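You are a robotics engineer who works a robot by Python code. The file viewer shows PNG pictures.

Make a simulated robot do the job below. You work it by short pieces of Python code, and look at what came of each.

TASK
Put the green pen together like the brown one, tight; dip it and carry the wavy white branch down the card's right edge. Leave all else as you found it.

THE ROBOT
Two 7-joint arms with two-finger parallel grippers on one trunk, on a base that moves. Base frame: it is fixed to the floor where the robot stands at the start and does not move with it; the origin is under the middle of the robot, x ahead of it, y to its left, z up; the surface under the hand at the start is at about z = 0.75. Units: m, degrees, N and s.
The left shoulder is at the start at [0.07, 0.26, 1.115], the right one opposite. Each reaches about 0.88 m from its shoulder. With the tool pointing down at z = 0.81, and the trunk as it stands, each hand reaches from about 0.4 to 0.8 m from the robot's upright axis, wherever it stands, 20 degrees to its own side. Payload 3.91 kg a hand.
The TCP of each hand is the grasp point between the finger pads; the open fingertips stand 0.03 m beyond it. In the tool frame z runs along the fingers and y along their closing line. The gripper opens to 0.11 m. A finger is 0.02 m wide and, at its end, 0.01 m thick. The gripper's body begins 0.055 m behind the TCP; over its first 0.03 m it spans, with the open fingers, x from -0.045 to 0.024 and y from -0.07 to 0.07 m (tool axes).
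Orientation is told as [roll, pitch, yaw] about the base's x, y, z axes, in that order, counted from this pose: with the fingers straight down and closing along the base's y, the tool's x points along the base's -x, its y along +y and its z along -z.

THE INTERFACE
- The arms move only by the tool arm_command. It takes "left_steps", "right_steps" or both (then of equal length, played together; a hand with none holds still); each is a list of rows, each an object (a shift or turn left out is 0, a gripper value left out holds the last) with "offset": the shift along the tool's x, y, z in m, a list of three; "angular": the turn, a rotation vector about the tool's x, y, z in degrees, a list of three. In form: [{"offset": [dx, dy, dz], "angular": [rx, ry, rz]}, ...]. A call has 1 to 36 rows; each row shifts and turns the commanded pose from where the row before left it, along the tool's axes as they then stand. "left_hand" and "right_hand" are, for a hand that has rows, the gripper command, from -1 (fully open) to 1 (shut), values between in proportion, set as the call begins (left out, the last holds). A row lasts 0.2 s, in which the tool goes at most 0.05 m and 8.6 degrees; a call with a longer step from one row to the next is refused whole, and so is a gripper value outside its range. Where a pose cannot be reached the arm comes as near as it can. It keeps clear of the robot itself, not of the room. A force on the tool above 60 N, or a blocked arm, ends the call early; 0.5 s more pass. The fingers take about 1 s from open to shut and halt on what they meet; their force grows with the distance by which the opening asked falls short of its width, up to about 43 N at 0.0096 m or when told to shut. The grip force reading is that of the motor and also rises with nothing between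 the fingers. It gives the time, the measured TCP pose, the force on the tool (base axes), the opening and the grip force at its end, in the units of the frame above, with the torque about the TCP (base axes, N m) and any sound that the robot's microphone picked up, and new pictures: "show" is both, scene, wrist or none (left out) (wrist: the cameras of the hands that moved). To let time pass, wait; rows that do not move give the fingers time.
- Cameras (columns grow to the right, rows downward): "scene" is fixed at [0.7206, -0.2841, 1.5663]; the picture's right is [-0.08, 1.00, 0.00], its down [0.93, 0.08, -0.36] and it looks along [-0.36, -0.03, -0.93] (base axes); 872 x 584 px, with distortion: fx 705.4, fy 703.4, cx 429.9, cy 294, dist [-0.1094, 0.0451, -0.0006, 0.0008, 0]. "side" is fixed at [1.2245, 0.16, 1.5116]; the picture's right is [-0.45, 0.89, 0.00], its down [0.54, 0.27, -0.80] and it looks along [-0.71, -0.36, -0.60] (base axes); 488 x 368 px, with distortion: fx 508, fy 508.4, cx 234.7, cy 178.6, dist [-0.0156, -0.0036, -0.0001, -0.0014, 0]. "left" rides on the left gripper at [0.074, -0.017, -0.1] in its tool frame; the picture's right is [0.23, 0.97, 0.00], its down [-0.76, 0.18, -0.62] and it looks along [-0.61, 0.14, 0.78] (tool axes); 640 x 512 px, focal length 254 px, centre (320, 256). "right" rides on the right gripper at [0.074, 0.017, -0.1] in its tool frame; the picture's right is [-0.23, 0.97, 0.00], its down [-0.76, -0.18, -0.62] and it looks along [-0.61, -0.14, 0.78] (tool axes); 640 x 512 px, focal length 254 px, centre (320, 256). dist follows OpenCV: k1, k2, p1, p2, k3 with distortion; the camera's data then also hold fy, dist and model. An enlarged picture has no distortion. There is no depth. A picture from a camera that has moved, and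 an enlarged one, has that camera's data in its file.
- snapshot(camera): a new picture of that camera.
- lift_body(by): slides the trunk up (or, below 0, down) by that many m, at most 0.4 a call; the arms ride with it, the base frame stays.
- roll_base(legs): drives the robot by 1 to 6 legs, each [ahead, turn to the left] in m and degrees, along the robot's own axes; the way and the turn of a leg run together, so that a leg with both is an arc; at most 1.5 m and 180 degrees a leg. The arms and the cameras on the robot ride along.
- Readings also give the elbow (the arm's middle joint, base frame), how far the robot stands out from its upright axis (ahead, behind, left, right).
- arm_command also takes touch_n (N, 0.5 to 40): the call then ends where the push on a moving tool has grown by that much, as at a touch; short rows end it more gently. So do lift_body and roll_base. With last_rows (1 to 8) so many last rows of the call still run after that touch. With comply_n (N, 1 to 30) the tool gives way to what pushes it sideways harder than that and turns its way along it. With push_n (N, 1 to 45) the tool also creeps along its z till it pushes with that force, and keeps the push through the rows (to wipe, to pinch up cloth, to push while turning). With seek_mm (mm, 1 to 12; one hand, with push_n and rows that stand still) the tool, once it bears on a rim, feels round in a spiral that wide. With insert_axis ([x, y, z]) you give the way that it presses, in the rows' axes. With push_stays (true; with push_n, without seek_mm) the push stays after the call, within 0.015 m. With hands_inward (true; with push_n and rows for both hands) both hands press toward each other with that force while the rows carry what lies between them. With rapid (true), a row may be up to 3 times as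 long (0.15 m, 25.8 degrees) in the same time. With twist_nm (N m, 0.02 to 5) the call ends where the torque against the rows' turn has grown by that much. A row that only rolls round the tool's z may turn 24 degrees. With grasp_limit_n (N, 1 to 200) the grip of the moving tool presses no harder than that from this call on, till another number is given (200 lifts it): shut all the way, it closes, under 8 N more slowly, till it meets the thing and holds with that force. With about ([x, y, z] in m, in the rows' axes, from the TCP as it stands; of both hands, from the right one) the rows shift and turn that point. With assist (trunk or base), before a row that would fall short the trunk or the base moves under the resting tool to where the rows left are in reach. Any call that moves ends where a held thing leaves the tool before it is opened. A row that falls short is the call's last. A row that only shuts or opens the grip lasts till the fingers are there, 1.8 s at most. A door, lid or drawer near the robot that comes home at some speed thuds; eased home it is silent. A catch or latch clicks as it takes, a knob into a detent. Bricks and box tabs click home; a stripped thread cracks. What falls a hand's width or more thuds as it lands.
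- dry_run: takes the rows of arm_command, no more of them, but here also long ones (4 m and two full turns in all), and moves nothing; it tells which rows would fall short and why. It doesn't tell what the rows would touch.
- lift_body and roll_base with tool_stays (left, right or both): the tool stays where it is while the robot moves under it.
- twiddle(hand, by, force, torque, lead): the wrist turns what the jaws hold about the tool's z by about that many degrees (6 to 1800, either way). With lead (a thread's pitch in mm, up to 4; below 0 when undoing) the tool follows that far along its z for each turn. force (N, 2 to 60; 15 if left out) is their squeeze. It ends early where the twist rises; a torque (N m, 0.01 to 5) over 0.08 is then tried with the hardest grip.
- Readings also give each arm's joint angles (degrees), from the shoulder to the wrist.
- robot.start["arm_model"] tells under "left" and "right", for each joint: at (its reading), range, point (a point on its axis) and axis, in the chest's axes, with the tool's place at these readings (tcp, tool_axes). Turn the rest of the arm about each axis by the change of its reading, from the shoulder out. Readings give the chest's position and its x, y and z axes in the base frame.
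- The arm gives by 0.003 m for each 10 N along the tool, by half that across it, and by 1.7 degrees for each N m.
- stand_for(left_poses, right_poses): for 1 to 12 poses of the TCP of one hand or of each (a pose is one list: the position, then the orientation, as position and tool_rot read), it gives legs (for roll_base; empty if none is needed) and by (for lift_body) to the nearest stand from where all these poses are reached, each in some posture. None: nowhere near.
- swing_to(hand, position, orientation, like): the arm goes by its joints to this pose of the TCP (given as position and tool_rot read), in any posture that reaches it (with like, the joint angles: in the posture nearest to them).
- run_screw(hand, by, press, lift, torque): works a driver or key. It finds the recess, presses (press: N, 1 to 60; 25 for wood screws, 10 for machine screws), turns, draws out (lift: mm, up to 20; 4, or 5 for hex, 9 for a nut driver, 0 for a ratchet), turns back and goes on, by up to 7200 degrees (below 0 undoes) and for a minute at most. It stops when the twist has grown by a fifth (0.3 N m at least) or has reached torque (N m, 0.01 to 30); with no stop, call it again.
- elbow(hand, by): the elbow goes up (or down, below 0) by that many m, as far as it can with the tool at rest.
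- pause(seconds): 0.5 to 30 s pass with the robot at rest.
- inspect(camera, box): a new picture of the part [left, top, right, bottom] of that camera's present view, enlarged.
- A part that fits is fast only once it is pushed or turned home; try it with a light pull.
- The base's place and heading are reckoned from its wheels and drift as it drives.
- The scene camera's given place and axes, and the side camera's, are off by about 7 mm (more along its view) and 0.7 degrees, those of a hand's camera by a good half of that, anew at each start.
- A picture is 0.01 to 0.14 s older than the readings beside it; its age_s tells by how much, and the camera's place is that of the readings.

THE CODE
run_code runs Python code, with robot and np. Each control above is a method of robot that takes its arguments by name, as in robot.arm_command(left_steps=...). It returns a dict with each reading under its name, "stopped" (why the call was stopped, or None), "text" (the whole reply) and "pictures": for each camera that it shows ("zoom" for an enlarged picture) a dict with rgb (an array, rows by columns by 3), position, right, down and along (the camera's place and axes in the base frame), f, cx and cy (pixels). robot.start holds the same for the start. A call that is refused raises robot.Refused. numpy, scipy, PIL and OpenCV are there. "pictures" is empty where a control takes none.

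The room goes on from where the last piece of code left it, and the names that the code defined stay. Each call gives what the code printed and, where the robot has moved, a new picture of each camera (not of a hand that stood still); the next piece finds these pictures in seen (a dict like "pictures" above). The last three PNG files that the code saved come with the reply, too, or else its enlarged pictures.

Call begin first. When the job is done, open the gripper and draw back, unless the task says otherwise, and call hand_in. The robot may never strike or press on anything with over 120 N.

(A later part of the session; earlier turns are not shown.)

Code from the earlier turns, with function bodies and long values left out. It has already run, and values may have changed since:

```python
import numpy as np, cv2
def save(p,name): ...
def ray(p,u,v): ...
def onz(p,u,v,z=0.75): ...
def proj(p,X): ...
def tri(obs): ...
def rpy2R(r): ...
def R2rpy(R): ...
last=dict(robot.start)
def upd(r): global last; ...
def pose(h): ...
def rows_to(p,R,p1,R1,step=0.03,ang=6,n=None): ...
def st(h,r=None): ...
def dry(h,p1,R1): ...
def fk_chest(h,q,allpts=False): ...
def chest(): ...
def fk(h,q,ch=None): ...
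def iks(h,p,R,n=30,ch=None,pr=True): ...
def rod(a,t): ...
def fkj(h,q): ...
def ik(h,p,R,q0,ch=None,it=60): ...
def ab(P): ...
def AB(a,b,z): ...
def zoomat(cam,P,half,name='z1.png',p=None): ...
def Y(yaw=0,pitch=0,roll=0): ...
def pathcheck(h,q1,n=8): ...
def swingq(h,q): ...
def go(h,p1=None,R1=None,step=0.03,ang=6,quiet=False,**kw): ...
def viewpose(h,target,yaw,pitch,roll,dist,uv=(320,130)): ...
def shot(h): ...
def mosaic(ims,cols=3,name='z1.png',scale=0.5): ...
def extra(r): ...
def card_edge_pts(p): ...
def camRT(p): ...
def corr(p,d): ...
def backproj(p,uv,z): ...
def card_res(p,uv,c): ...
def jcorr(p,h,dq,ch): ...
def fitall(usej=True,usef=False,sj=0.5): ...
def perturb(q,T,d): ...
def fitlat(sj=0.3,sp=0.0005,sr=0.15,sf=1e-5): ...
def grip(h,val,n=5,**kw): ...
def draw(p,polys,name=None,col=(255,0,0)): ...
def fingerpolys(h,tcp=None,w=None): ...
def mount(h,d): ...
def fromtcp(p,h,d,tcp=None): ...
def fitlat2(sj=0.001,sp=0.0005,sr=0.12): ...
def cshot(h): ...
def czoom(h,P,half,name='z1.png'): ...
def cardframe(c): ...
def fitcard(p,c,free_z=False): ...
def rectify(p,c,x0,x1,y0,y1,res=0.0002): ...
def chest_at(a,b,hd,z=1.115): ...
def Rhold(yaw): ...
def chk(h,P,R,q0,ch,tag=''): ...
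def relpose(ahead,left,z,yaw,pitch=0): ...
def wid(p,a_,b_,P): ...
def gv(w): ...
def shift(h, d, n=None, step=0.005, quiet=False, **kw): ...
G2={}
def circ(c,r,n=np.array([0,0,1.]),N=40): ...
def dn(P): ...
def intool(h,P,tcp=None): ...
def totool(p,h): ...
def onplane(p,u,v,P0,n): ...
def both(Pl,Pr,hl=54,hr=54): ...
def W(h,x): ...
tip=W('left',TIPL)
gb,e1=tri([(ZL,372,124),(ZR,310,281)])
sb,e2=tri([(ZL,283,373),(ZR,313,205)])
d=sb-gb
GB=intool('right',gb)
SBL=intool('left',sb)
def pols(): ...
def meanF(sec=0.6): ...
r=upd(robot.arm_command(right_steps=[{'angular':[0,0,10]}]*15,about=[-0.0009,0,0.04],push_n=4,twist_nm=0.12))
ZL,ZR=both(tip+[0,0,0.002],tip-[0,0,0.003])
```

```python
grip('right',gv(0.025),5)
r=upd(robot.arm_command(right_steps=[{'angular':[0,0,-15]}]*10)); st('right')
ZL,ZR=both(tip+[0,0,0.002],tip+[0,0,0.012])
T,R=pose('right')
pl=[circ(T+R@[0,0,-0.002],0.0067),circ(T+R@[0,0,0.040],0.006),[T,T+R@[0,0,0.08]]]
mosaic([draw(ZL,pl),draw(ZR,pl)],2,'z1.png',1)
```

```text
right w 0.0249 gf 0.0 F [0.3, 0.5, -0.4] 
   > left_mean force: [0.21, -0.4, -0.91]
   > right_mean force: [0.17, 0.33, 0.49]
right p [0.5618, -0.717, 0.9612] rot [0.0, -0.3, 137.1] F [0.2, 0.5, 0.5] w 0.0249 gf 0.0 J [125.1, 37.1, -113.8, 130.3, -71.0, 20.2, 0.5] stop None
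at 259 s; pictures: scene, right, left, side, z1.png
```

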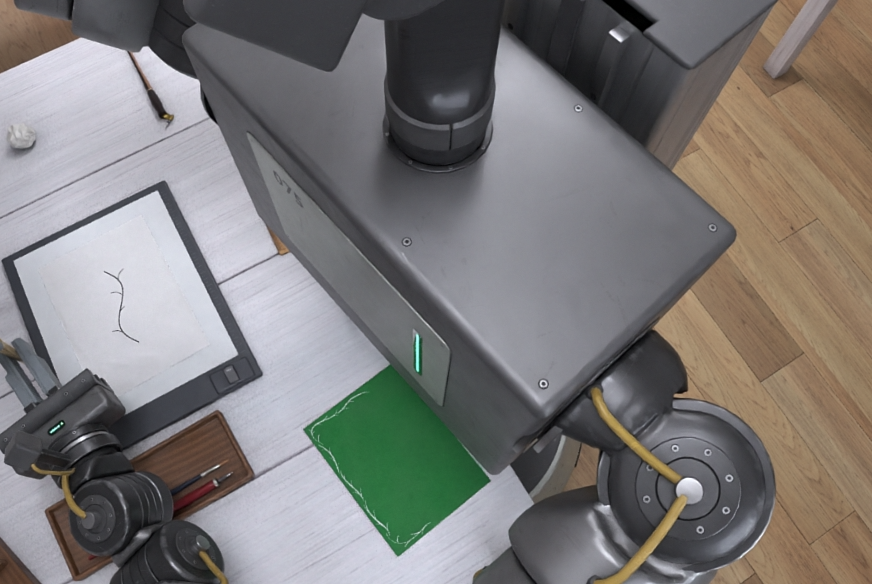

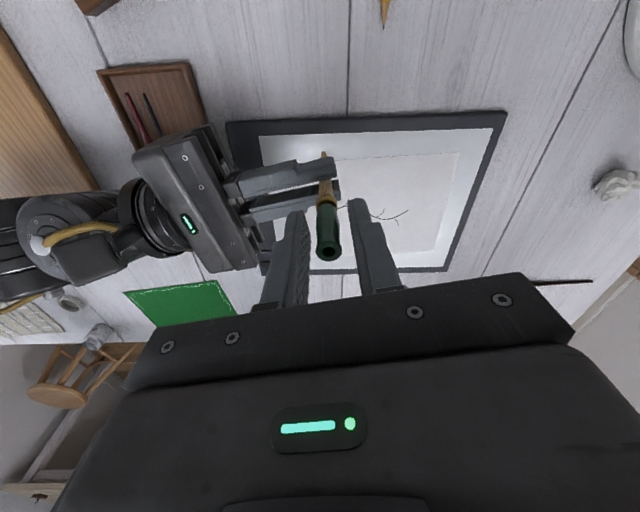

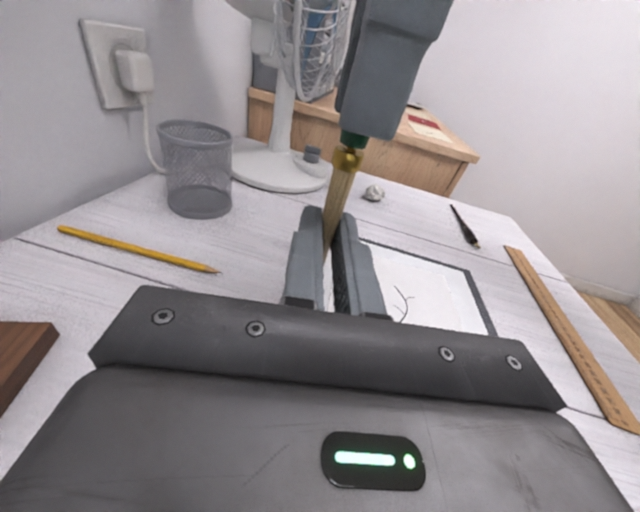

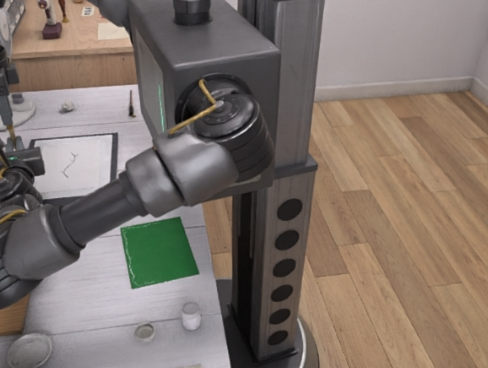

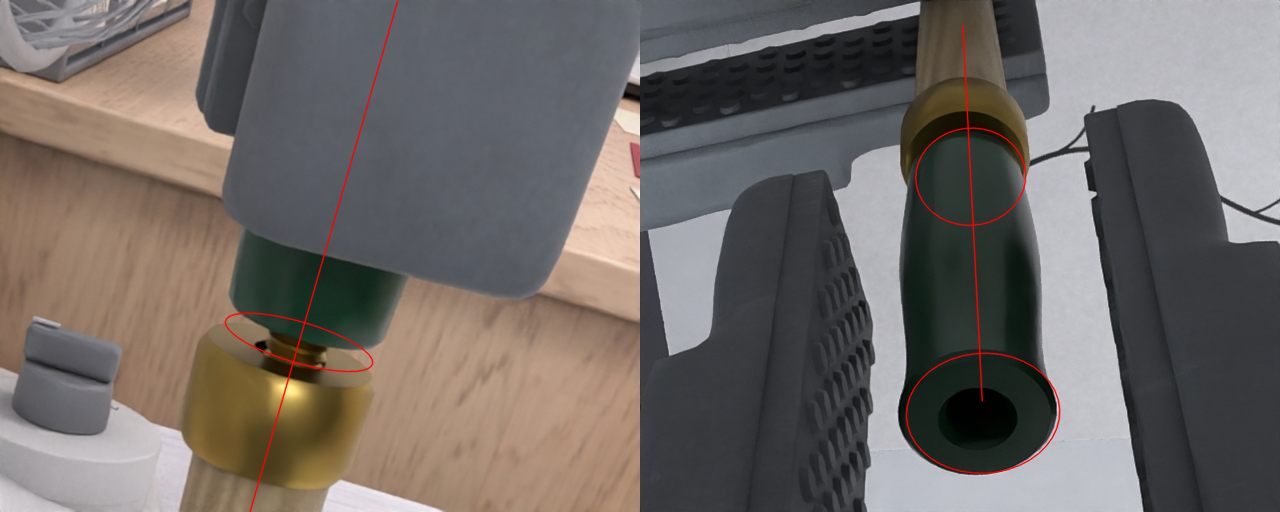

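```python
r=upd(robot.twiddle(hand='right',by=720,force=15,lead=0.8)); st('right'); extra(r)
ZL,ZR=both(tip+[0,0,0.002],tip+[0,0,0.010]); mosaic([ZL,ZR],2,'z1.png',1)
```

```text
right p [0.5629, -0.7174, 0.9595] rot [-0.1, -0.6, 136.1] F [1.1, 0.0, 0.0] w 0.022 gf 0.0 J [114.4, 39.5, -98.3, 129.9, -83.4, 19.7, 0.9] stop None
   > left_mean force: [0.23, 0.13, -0.38]
   > right_mean force: [0.27, 0.04, 0.18]
   > fingers rolled: 720.0
   > strokes: 6
at 304 s; pictures: scene, right, side, z1.png
```

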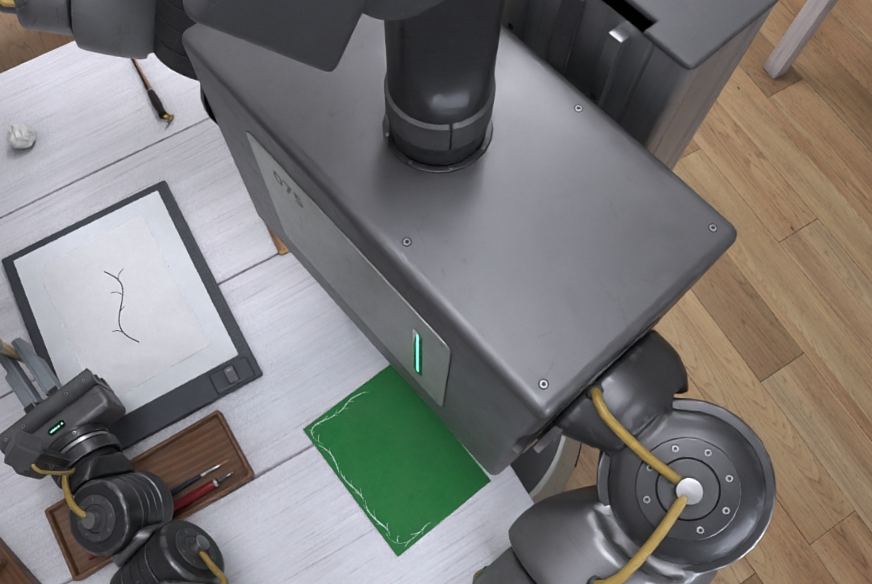

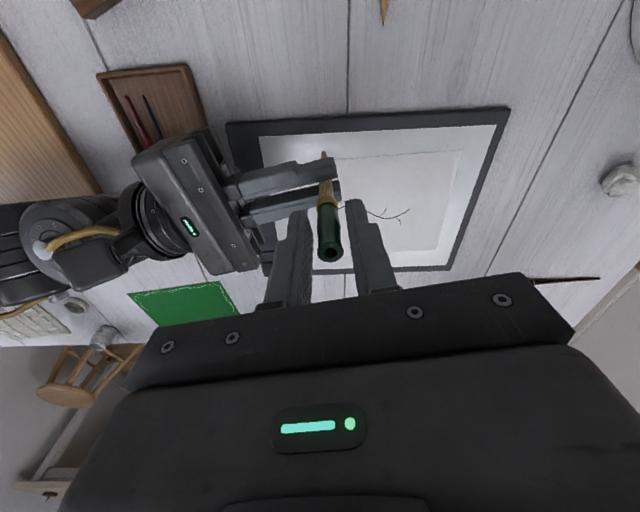

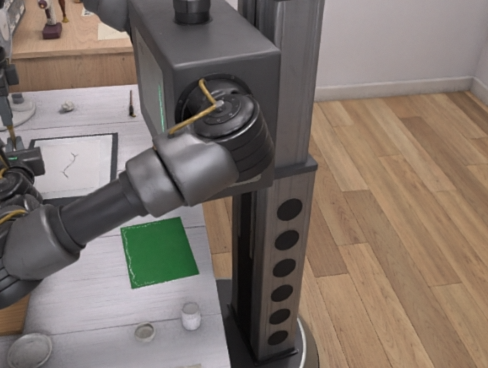

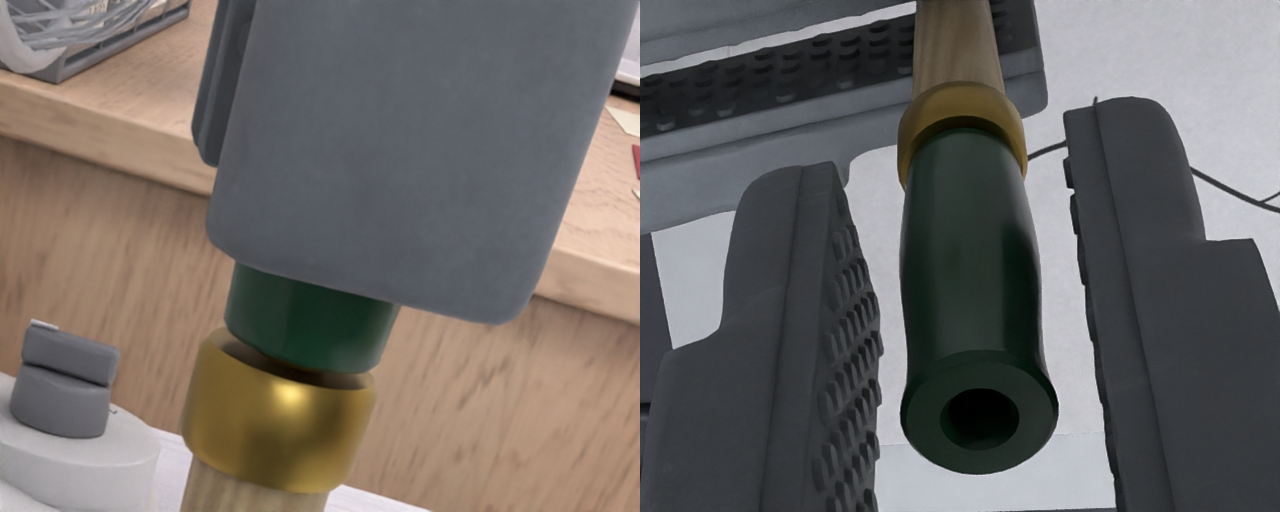

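```python
print(last['right_elbow'])
r=upd(robot.elbow(hand='right',by=0.03)); st('right')
r=upd(robot.twiddle(hand='right',by=1000,force=15,lead=0.8)); st('right'); extra(r)
ZL,ZR=both(tip+[0,0,-0.004],tip+[0,0,0.010]); mosaic([ZL,ZR],2,'z1.png',1)
```

```text
[0.3585, -0.8442, 1.2384]
right p [0.5631, -0.7169, 0.96] rot [0.0, -0.6, 136.1] F [-0.6, 0.8, 0.1] w 0.022 gf 0.1 J [121.0, 38.3, -108.1, 130.0, -75.7, 20.0, 1.1] stop None
right p [0.5628, -0.7181, 0.9574] rot [0.1, -1.1, 92.9] F [-0.3, 0.1, 0.4] w 0.0217 gf 0.1 J [113.4, 40.0, -97.6, 129.7, -83.7, 19.5, 43.7] stop None
   > left_mean force: [-0.03, 0.36, -0.59]
   > right_mean force: [0.2, -0.36, -0.12]
   > fingers rolled: 763.0
   > strokes: 10
at 374 s; pictures: scene, right, side, z1.png
```

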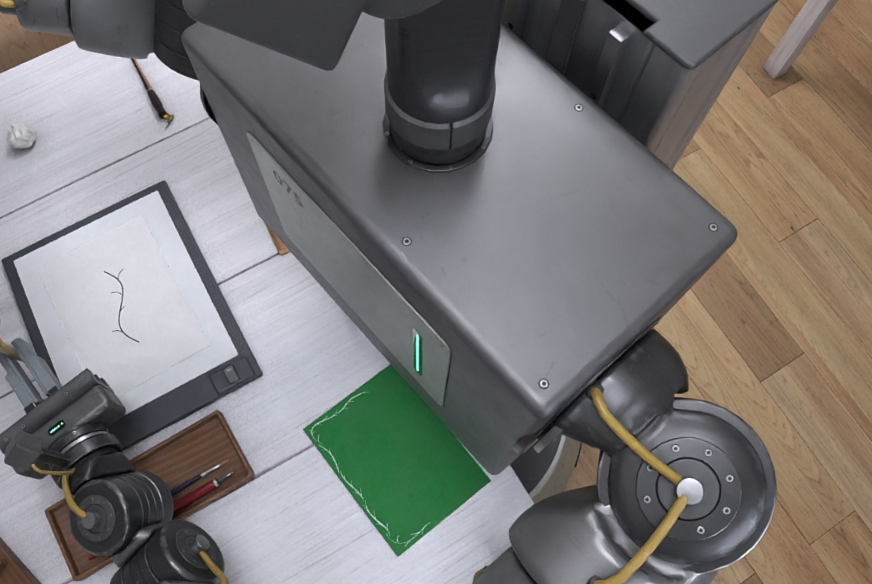

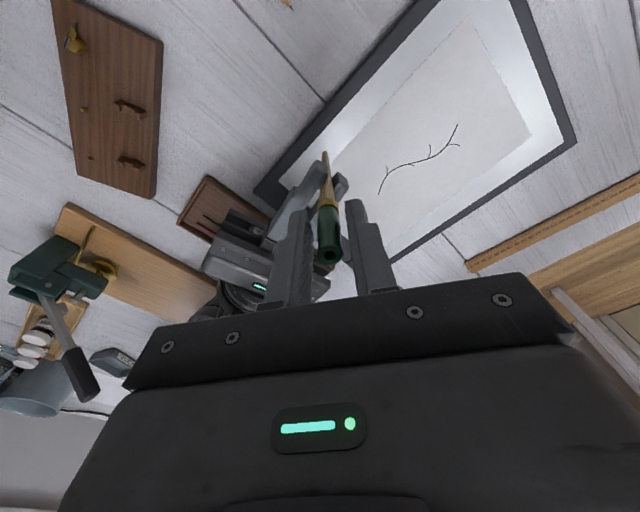

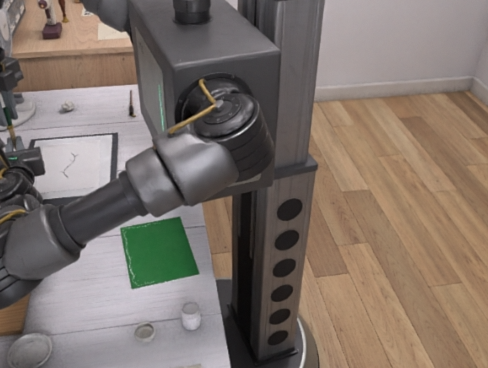

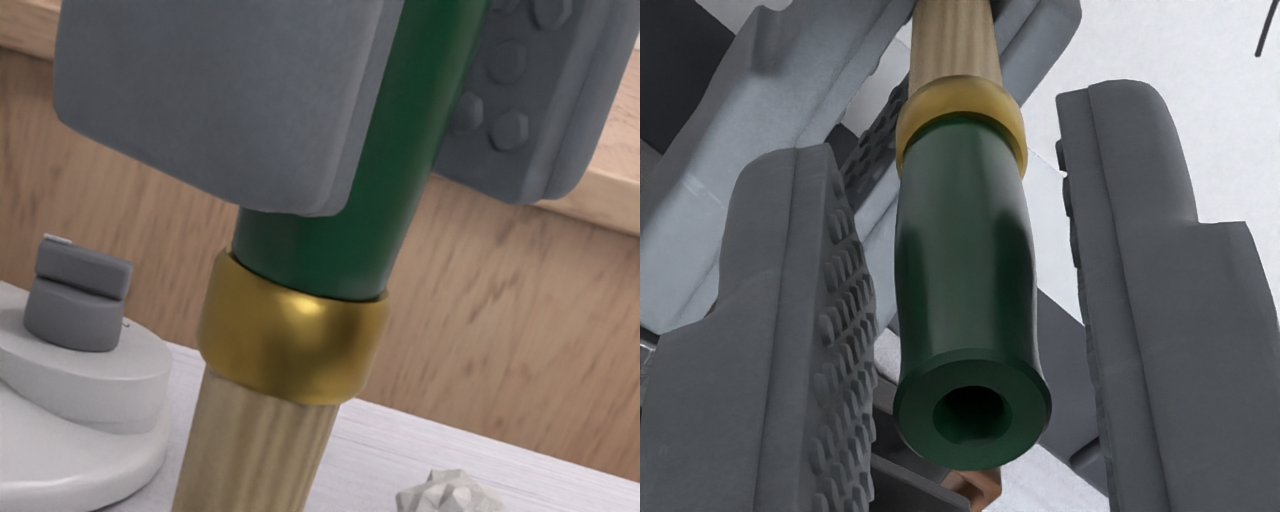

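```python
print(r['text']); print(r.keys())
```

```text
clock: 373.6
left_position: [0.5763, -0.7025, 0.8738]
left_tool_rot: [-23.9, 89.7, 23.0]
left_ft_force: [-0.2, -0.5, -0.1]
left_mean force: [-0.03, 0.36, -0.59]
left_ft_torque: [0.01, 0.01, -0.02]
left_width: 0.008
left_finger_force: 42.8
left_joint angles: [70.0, 3.6, -113.4, 94.3, 23.2, -0.5, -111.8]
left_elbow: [0.9092, -0.3564, 0.9718]
right_position: [0.5628, -0.7181, 0.9574]
right_tool_rot: [0.1, -1.1, 92.9]
right_ft_force: [-0.3, 0.1, 0.4]
right_mean force: [0.2, -0.36, -0.12]
right_ft_torque: [-0.03, 0.03, 0.0]
right_width: 0.0217
right_finger_force: 0.1
right_joint angles: [113.4, 40.0, -97.6, 129.7, -83.7, 19.5, 43.7]
right_elbow: [0.3578, -0.8449, 1.2304]
trunk travel left (down, up): [-0.622, 0.318]
robot x, y, heading: [0.4264, -0.2525, -43.3]
stands out: [0.492, 0.284, 0.33, 0.549]
chest position: [0.4275, -0.2535, 1.1144]
chest axes: [[0.7297, -0.6837, -0.0002], [0.6837, 0.7297, 0.0002], [0.0, -0.0002, 1.0]]
fingers rolled: 763.0
strokes: 10
dict_keys(['stopped', 'text', 'clock', 'left_position', 'left_tool_rot', 'left_ft_force', 'left_mean force', 'left_ft_torque', 'left_width', 'left_finger_force', 'left_joint angles', 'left_elbow', 'right_position', 'right_tool_rot', 'right_ft_force', 'right_mean force', 'right_ft_torque', 'right_width', 'right_finger_force', 'right_joint angles', 'right_elbow', 'trunk travel left (down, up)', 'robot x, y, heading', 'stands out', 'chest position', 'chest axes', 'fingers rolled', 'strokes', 'pictures'])
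at 374 s; pictures: none, as the robot has not moved
```

```python
r=upd(robot.elbow(hand='right',by=0.045)); st('right')
r=go('right',None,Y(148))
ZR=czoom('right',tip+[0,0,0.010],54,None); T,R=pose('right')
save(draw(ZR,[circ(T+R@[0,0,-0.002],0.0067),[T,T+R@[0,0,0.08]]]),'z1.png')
```

```text
right p [0.5629, -0.7177, 0.9575] rot [0.2, -1.1, 92.9] F [0.5, 0.6, 0.3] w 0.0217 gf 0.0 J [122.7, 38.1, -111.4, 129.8, -72.8, 20.0, 43.9] stop None
right ab [0.91   0.0503 0.9573] rpy [0.2, 0.0, 92.9] F [0.3, -0.7, 0.7] w 0.0217 J [ 124   37 -113  130  -72   20   45]
at 375 s; pictures: scene, left, side, z1.png
```

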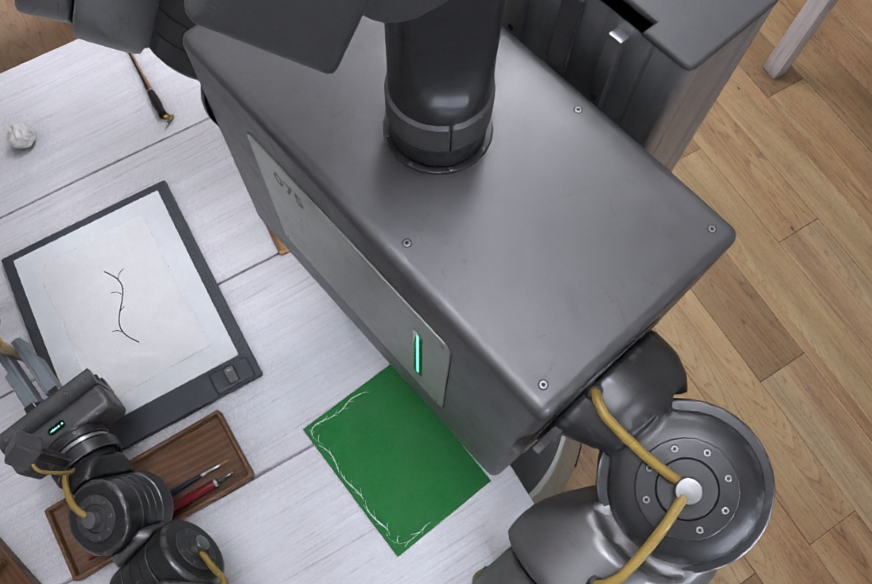

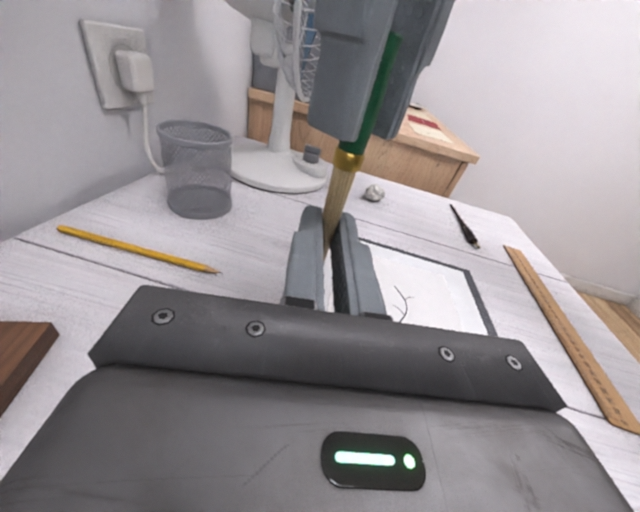

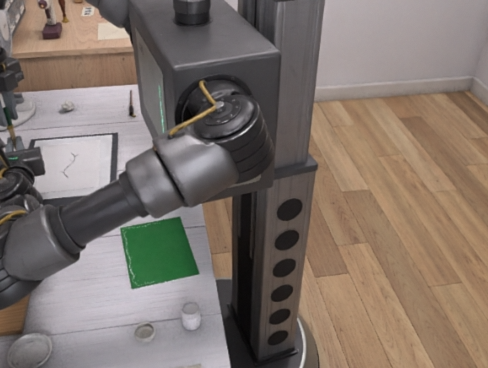

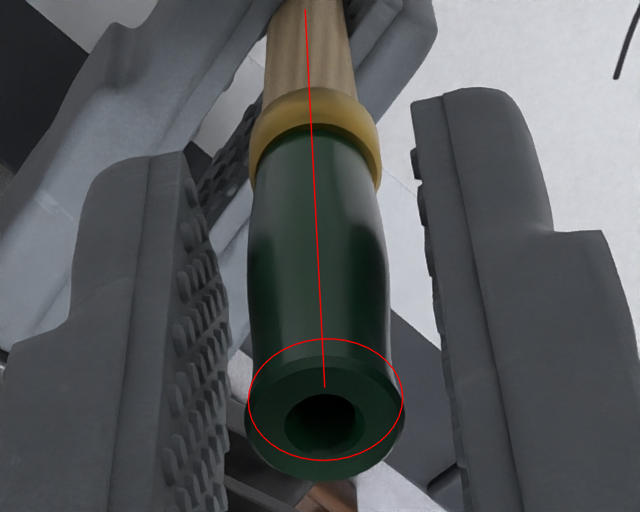

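```python
grip('right',1,6,grasp_limit_n=200)
def tq(n=4):
    A=[]
    for i in range(n):
        r=upd(robot.arm_command(right_steps=[{'offset':[0,0,0]}])); A.append(r['right_ft_torque']+r['left_ft_torque']); 
        if 'sound' in r['text'] or 'crack' in r['text']: print(r['text'])
    return np.mean(A,0)
print(tq())
ims=[czoom('left',tip-[0,0,0.02],54,None)]
for i in range(10):
    r=upd(robot.arm_command(right_steps=[{'angular':[0,0,2]}]*2)); extra(r)
    t=tq(3); print(4*(i+1),last['right_tool_rot'],t.round(3),last['left_width'])
    if t[2]>0.14: break
ims.append(czoom('left',tip-[0,0,0.02],54,None)); mosaic(ims,2,'z1.png',1)
```

```text
right w 0.0127 gf 42.6 F [0.2, -0.5, 0.4] 
   > left_mean force: [-0.12, 0.08, -0.13]
   > right_mean force: [-0.03, -0.29, 0.01]
[-0.0025 -0.0025  0.0075 -0.01    0.0025 -0.015 ]
4 [0.2, -0.1, 88.8] [ 0.017  0.003  0.06   0.023  0.007 -0.06 ] 0.008
8 [0.2, -0.2, 84.9] [ 0.007 -0.02   0.06   0.033  0.01  -0.033] 0.008
12 [0.2, -0.1, 80.8] [ 0.01   0.02   0.053  0.057  0.027 -0.033] 0.008
16 [0.2, -0.1, 77.0] [ 0.     0.007  0.05   0.033  0.01  -0.047] 0.0084
20 [0.2, -0.2, 73.2] [ 0.013 -0.003  0.057  0.02   0.04  -0.037] 0.0084
24 [0.2, 0.1, 68.9] [ 0.047  0.013  0.04   0.013  0.017 -0.067] 0.0084
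28 [0.3, 0.0, 65.0] [ 0.017 -0.013  0.053  0.07  -0.003 -0.057] 0.0083
32 [0.3, -0.1, 61.0] [ 0.027  0.003  0.063  0.02   0.03  -0.047] 0.0083
36 [0.3, 0.0, 56.9] [ 0.043  0.02   0.033  0.05   0.017 -0.03 ] 0.0083
40 [0.3, 0.0, 52.8] [ 0.027 -0.013  0.06   0.067  0.02  -0.043] 0.0083
at 394 s; pictures: scene, right, left, side, z1.png
```

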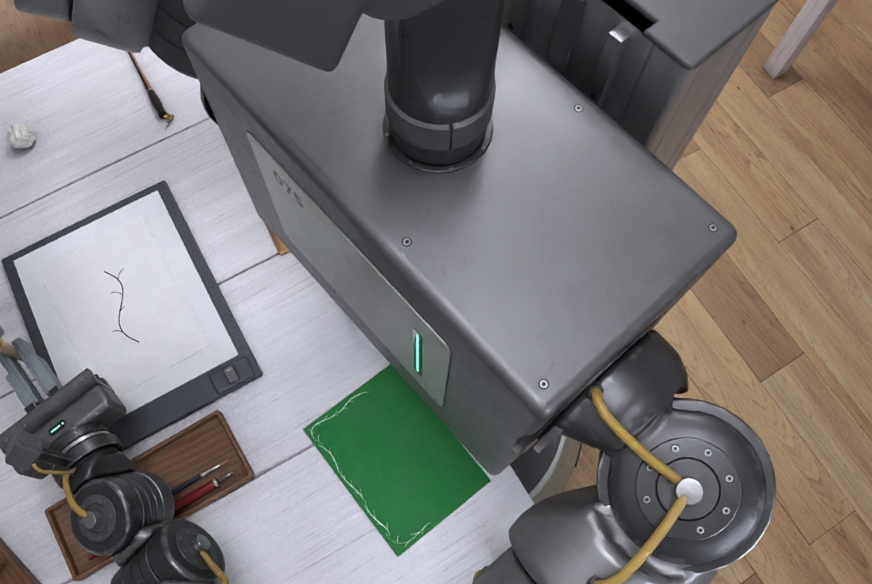

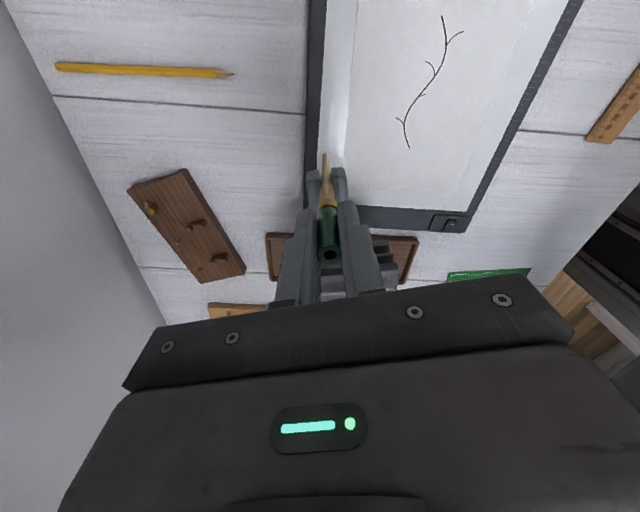

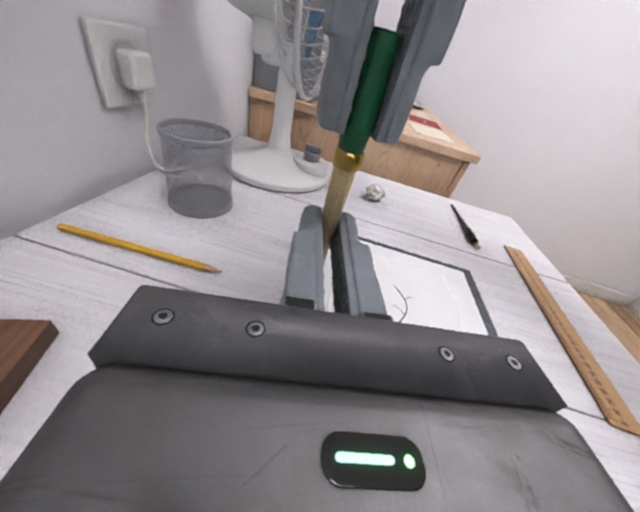

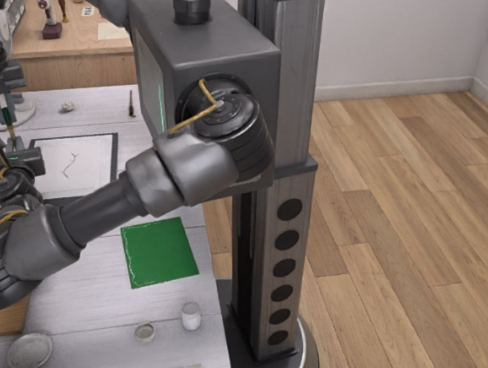

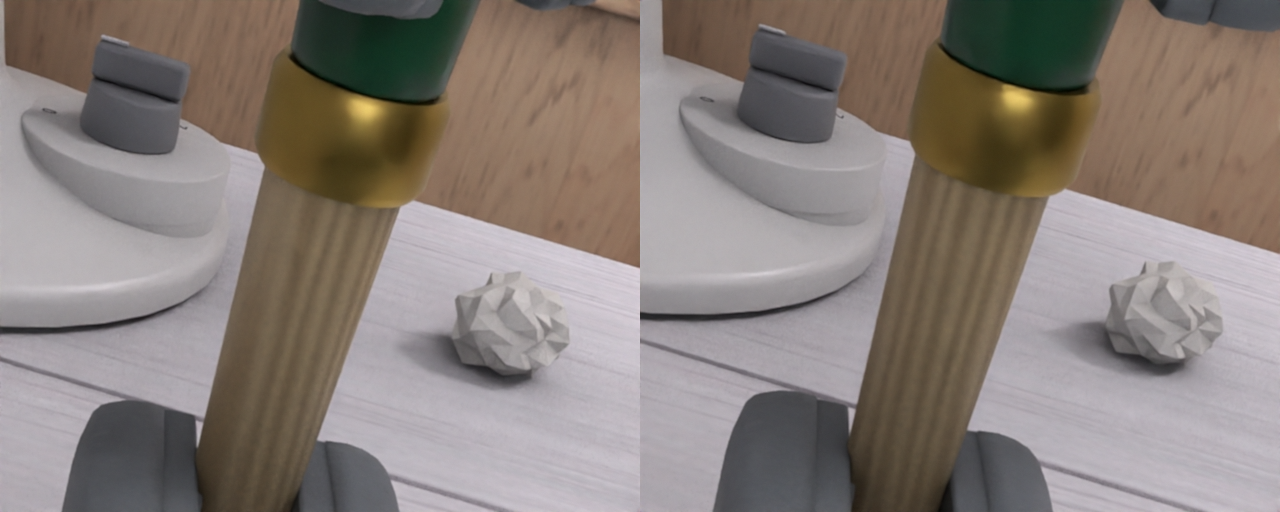

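```python
ims=[czoom('left',tip-[0,0,0.02],54,None)]
for tw in(0.08,0.12):
    r=upd(robot.arm_command(right_steps=[{'angular':[0,0,5]}]*4,twist_nm=tw)); extra(r); print(tw,r['right_tool_rot'],r['right_ft_torque'],r['left_ft_torque'],r['right_ft_force'],r['stopped'])
    r=upd(robot.pause(seconds=2)); print(tq(3).round(3))
ims.append(czoom('left',tip-[0,0,0.02],54,None)); mosaic(ims,2,'z1.png',1)
```

```text
> stopped in row 3 (right hand): the torque grew by the amount asked; the commanded pose is now the measured one
0.08 [0.3, 0.0, 45.1] [0.01, 0.02, -0.04] [0.07, 0.0, 0.09] [-0.8, 0.6, 0.4] stopped in row 3 (right hand): the torque grew by the amount asked; the commanded pose is now the measured one
[ 0.01   0.017 -0.023  0.067  0.017  0.05 ]
   > stopped in row 3 (right hand): the torque grew by the amount asked; the commanded pose is now the measured one
0.12 [0.2, 0.0, 42.6] [0.0, -0.05, -0.07] [0.08, 0.03, 0.07] [-0.5, 1.1, 0.8] stopped in row 3 (right hand): the torque grew by the amount asked; the commanded pose is now the measured one
[ 0.007 -0.017 -0.01   0.06   0.03   0.013]
at 402 s; pictures: scene, right, left, side, z1.png
```

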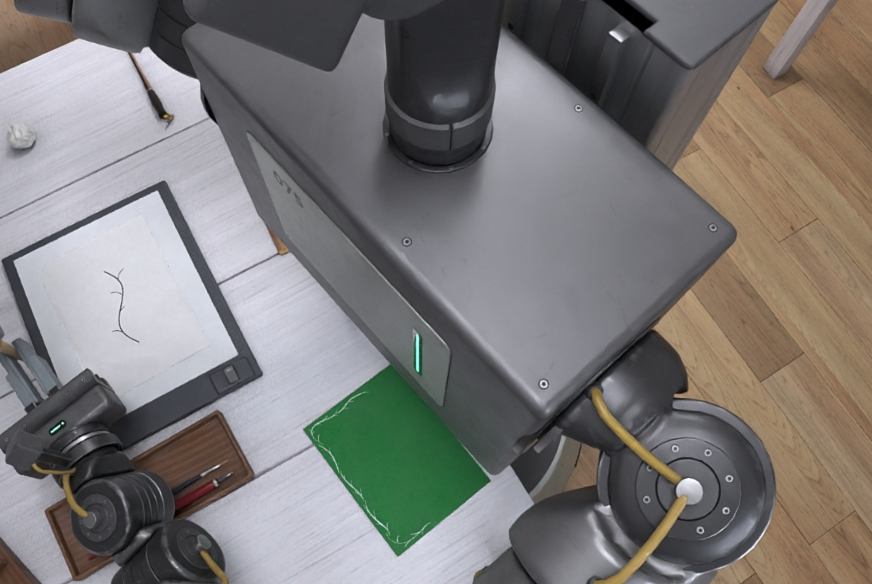

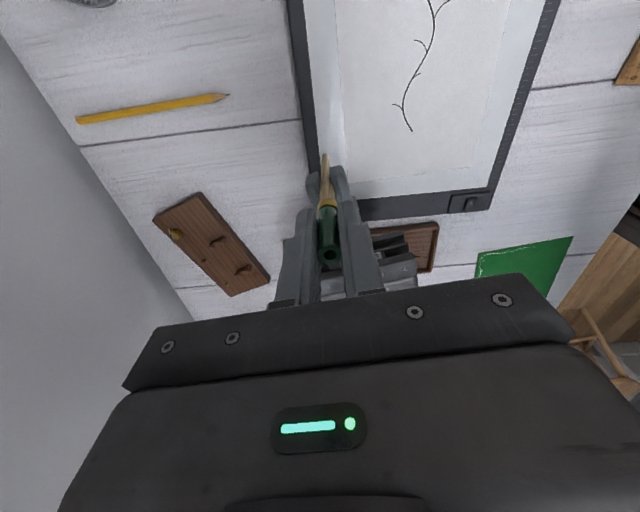

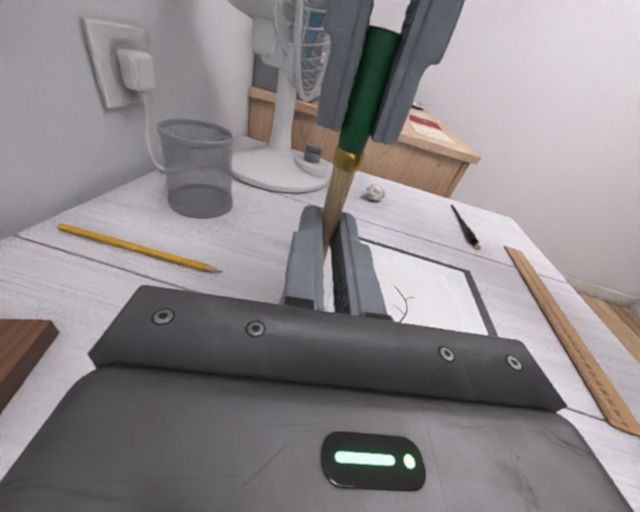

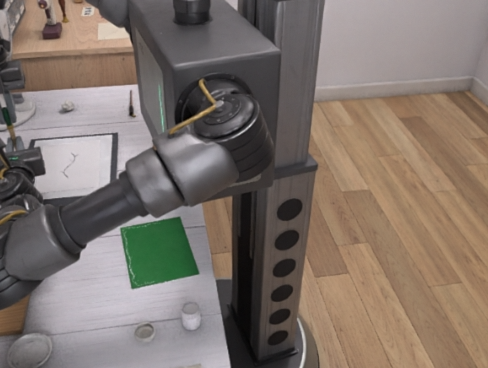

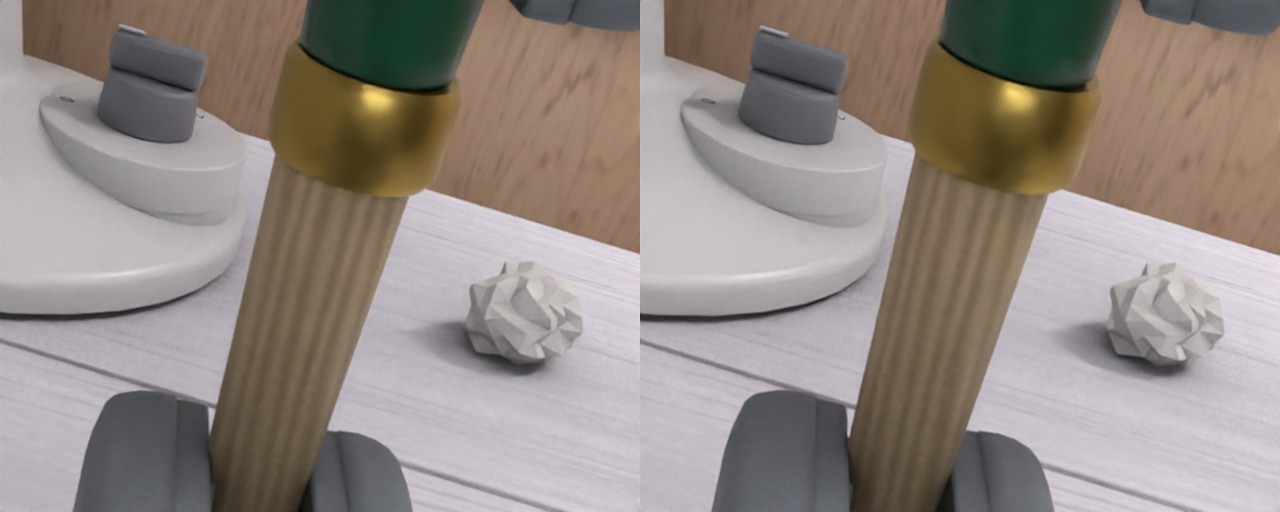

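```python
grip('right',gv(0.026),5)
r=shift('right',[0,0,0.045],step=0.008)
ZL=czoom('left',tip+[0,0,0.01],110,'z1.png')
r=go('right',pose('right')[0]+[0,0,0.04],None,quiet=True)
r=go('right',AB(1.05,0.12,1.04),Y(97),quiet=True)
HT=G2['htop'].copy(); HT[2]=0.7748
r=go('right',[HT[0],HT[1],0.93],Y(97),quiet=True)
r=go('right',[HT[0],HT[1],0.835],Y(97))
T,R=pose('right'); z=czoom('right',HT+[0,0,0.005],54,None); A7=z
draw(z,[[np.array([T[0],T[1],0.80]),np.array([T[0],T[1],0.766])],circ([T[0],T[1],0.7748],0.0053),circ([T[0],T[1],0.766],0.0062),[np.array([T[0],T[1],0.7748]),np.array([T[0],T[1],0.7748])+R@[0.018,0,0]]],'z2.png');
```

```text
right w 0.0267 gf 0.0 F [-0.1, -0.1, 0.0] 
   > left_mean force: [0.29, -0.31, -0.71]
   > right_mean force: [-0.18, 0.12, 0.09]
right ab [0.9097 0.0488 1.0017] rpy [0.2, 0.1, 42.7] F [-0.1, -0.4, -0.5] w 0.0267 
right ab [1.1228 0.1478 0.8349] rpy [-0.5, -0.2, 42.1] F [0.1, 0.3, 0.6] w 0.0267 J [ 103   11 -127   66  -62   25   62]
at 411 s; pictures: scene, right, left, side, z1.png, z2.png
```

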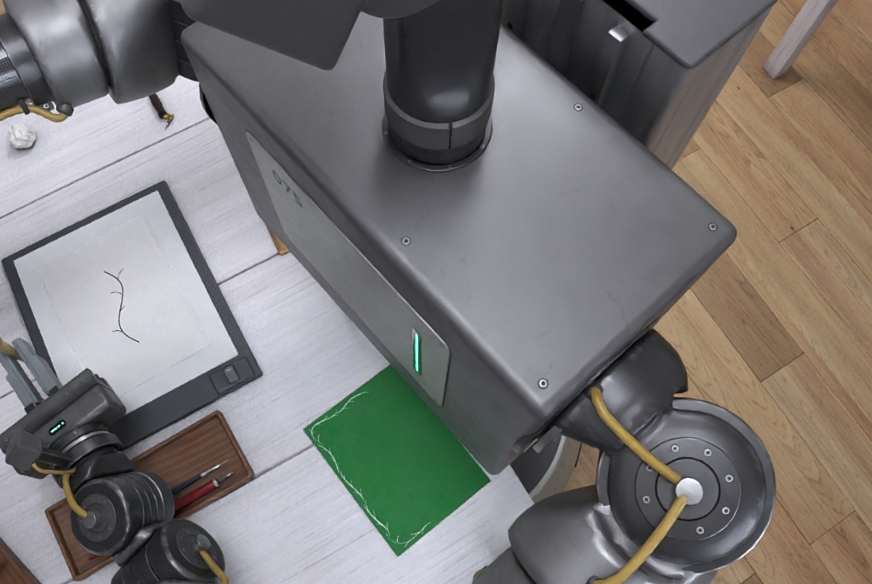

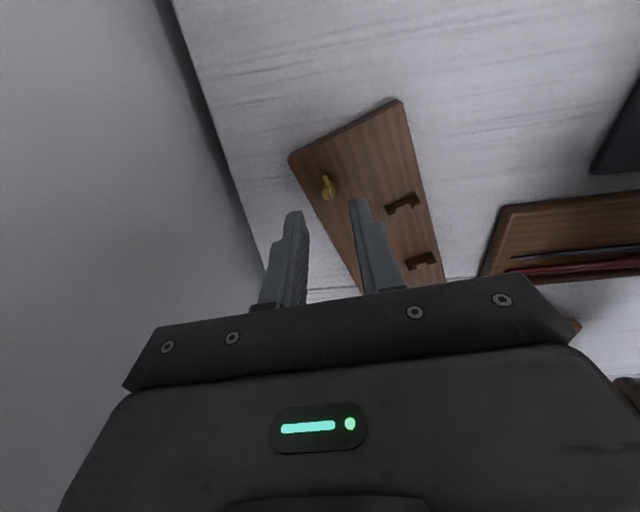

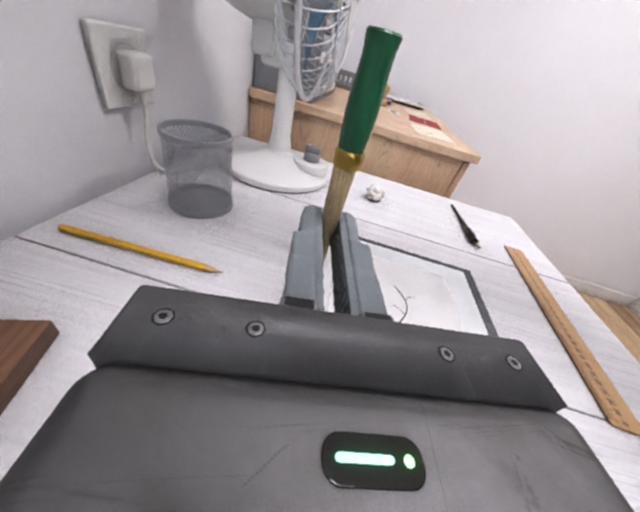

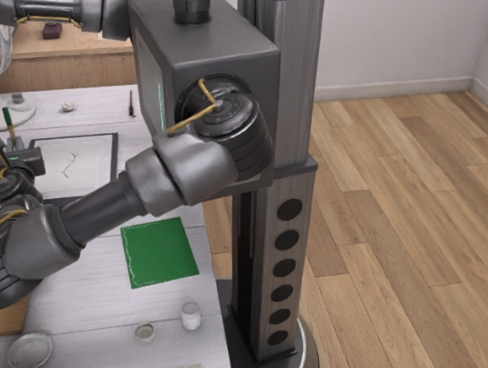

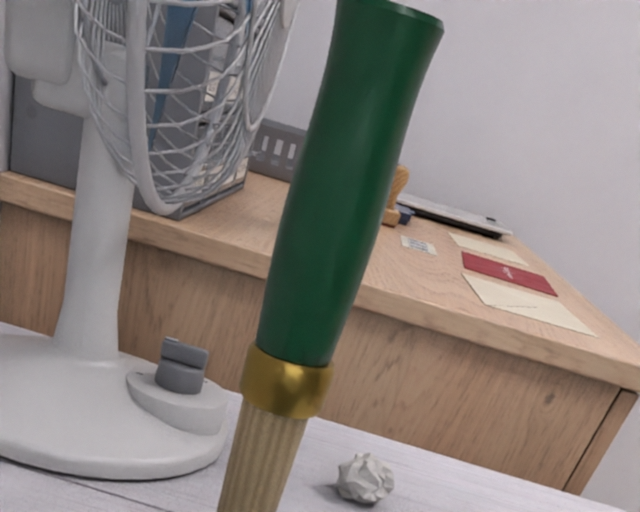

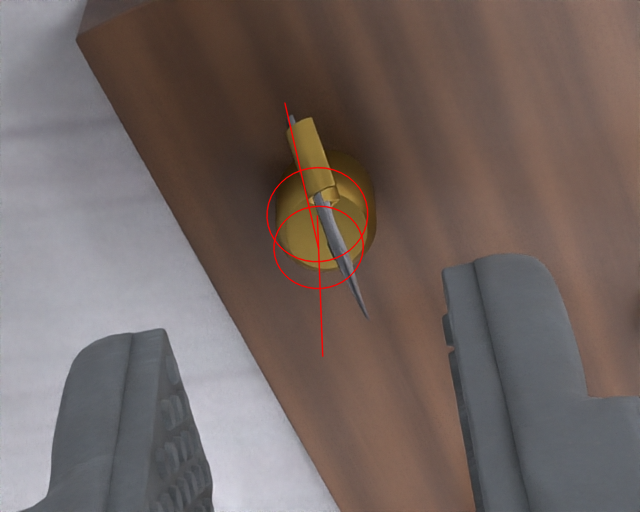

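```python
X=onz(A7,324,231,0.7748); print(ab(X))
r=go('right',[X[0],X[1],0.822],Y(101),step=0.007)
r=shift('right',[0,0,-0.018],step=0.003,touch_n=2.5)
T,R=pose('right'); z=czoom('right',HT+[0,0,0.005],54,None); A8=z
draw(z,[circ([T[0],T[1],0.7748],0.0053),circ([T[0],T[1],0.766],0.0062)],'z2.png');
```

```text
[1.122  0.1457 0.7748]
right ab [1.124  0.1447 0.8217] rpy [-0.1, 0.0, 46.1] F [0.1, -0.2, 0.5] w 0.0267 J [ 102   11 -128   65  -61   25   58] 
right ab [1.123  0.1454 0.8037] rpy [-0.1, 0.0, 46.1] F [-1.2, -0.8, -0.4] w 0.0267
at 413 s; pictures: scene, right, side, z2.png
```

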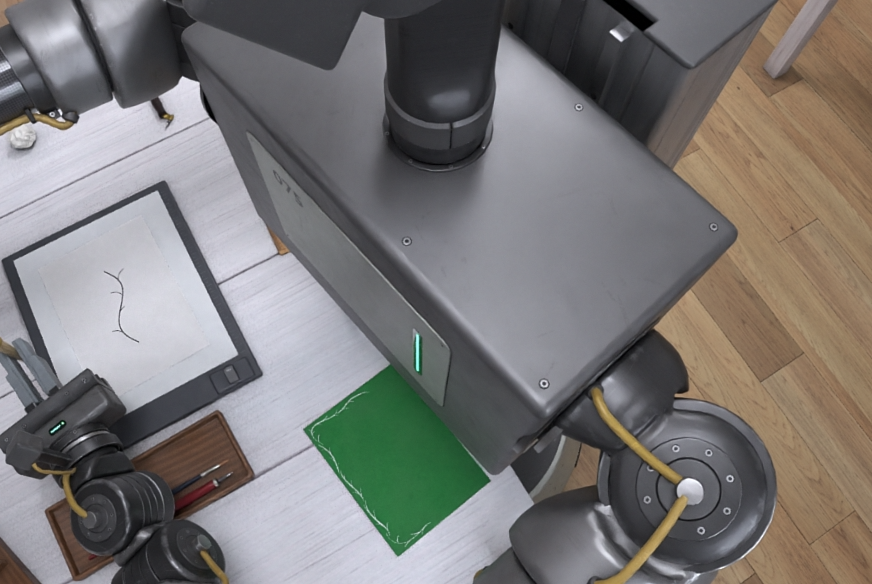

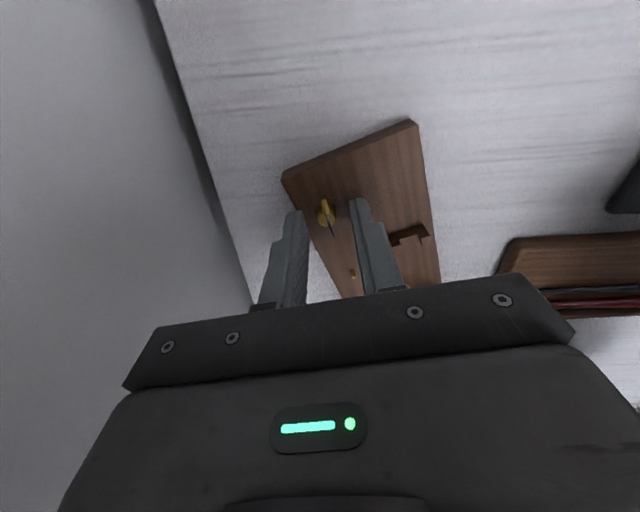

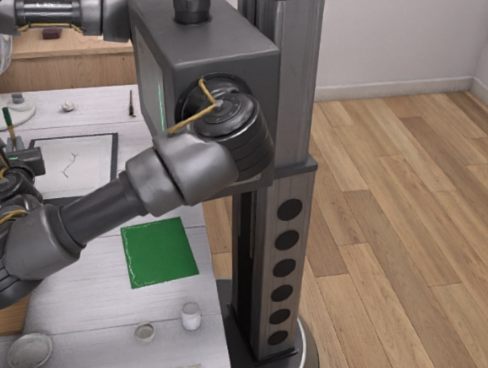

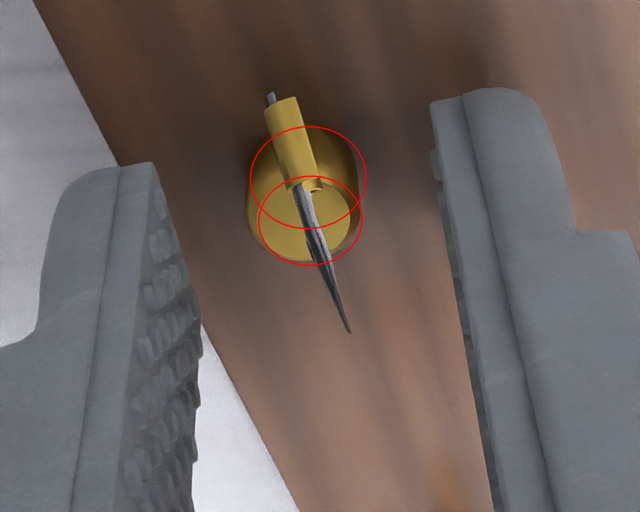

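```python
T,R=pose('right')
r=shift('right',R@[0,-0.0006,0.003],n=1,quiet=True)
r=shift('right',[0,0,-0.008],step=0.001,touch_n=2.5)
T,R=pose('right'); z=czoom('right',HT+[0,0,0.005],54,None); A9=z
draw(z,[circ(T+R@[0,0,0.0212],0.0053),circ(T+R@[0,0,0.03],0.0062)],'z2.png'); print(proj(z,T+R@[0,0,0.0212]))
```

```text
right ab [1.1232 0.1451 0.7952] rpy [-0.1, 0.0, 45.9] F [-0.5, 0.6, 1.2] w 0.0267 stopped in row 8 (right hand): the force on the tool changed by as much as was asked; the commanded pose now lies on the row's line, as far along as the tool got
   > stopped in row 8 (right hand): the force on the tool changed by as much as was asked; the commanded pose now lies on the row's line, as far along as the tool got
[311.4436 214.5891]
at 416 s; pictures: scene, right, side, z2.png
```

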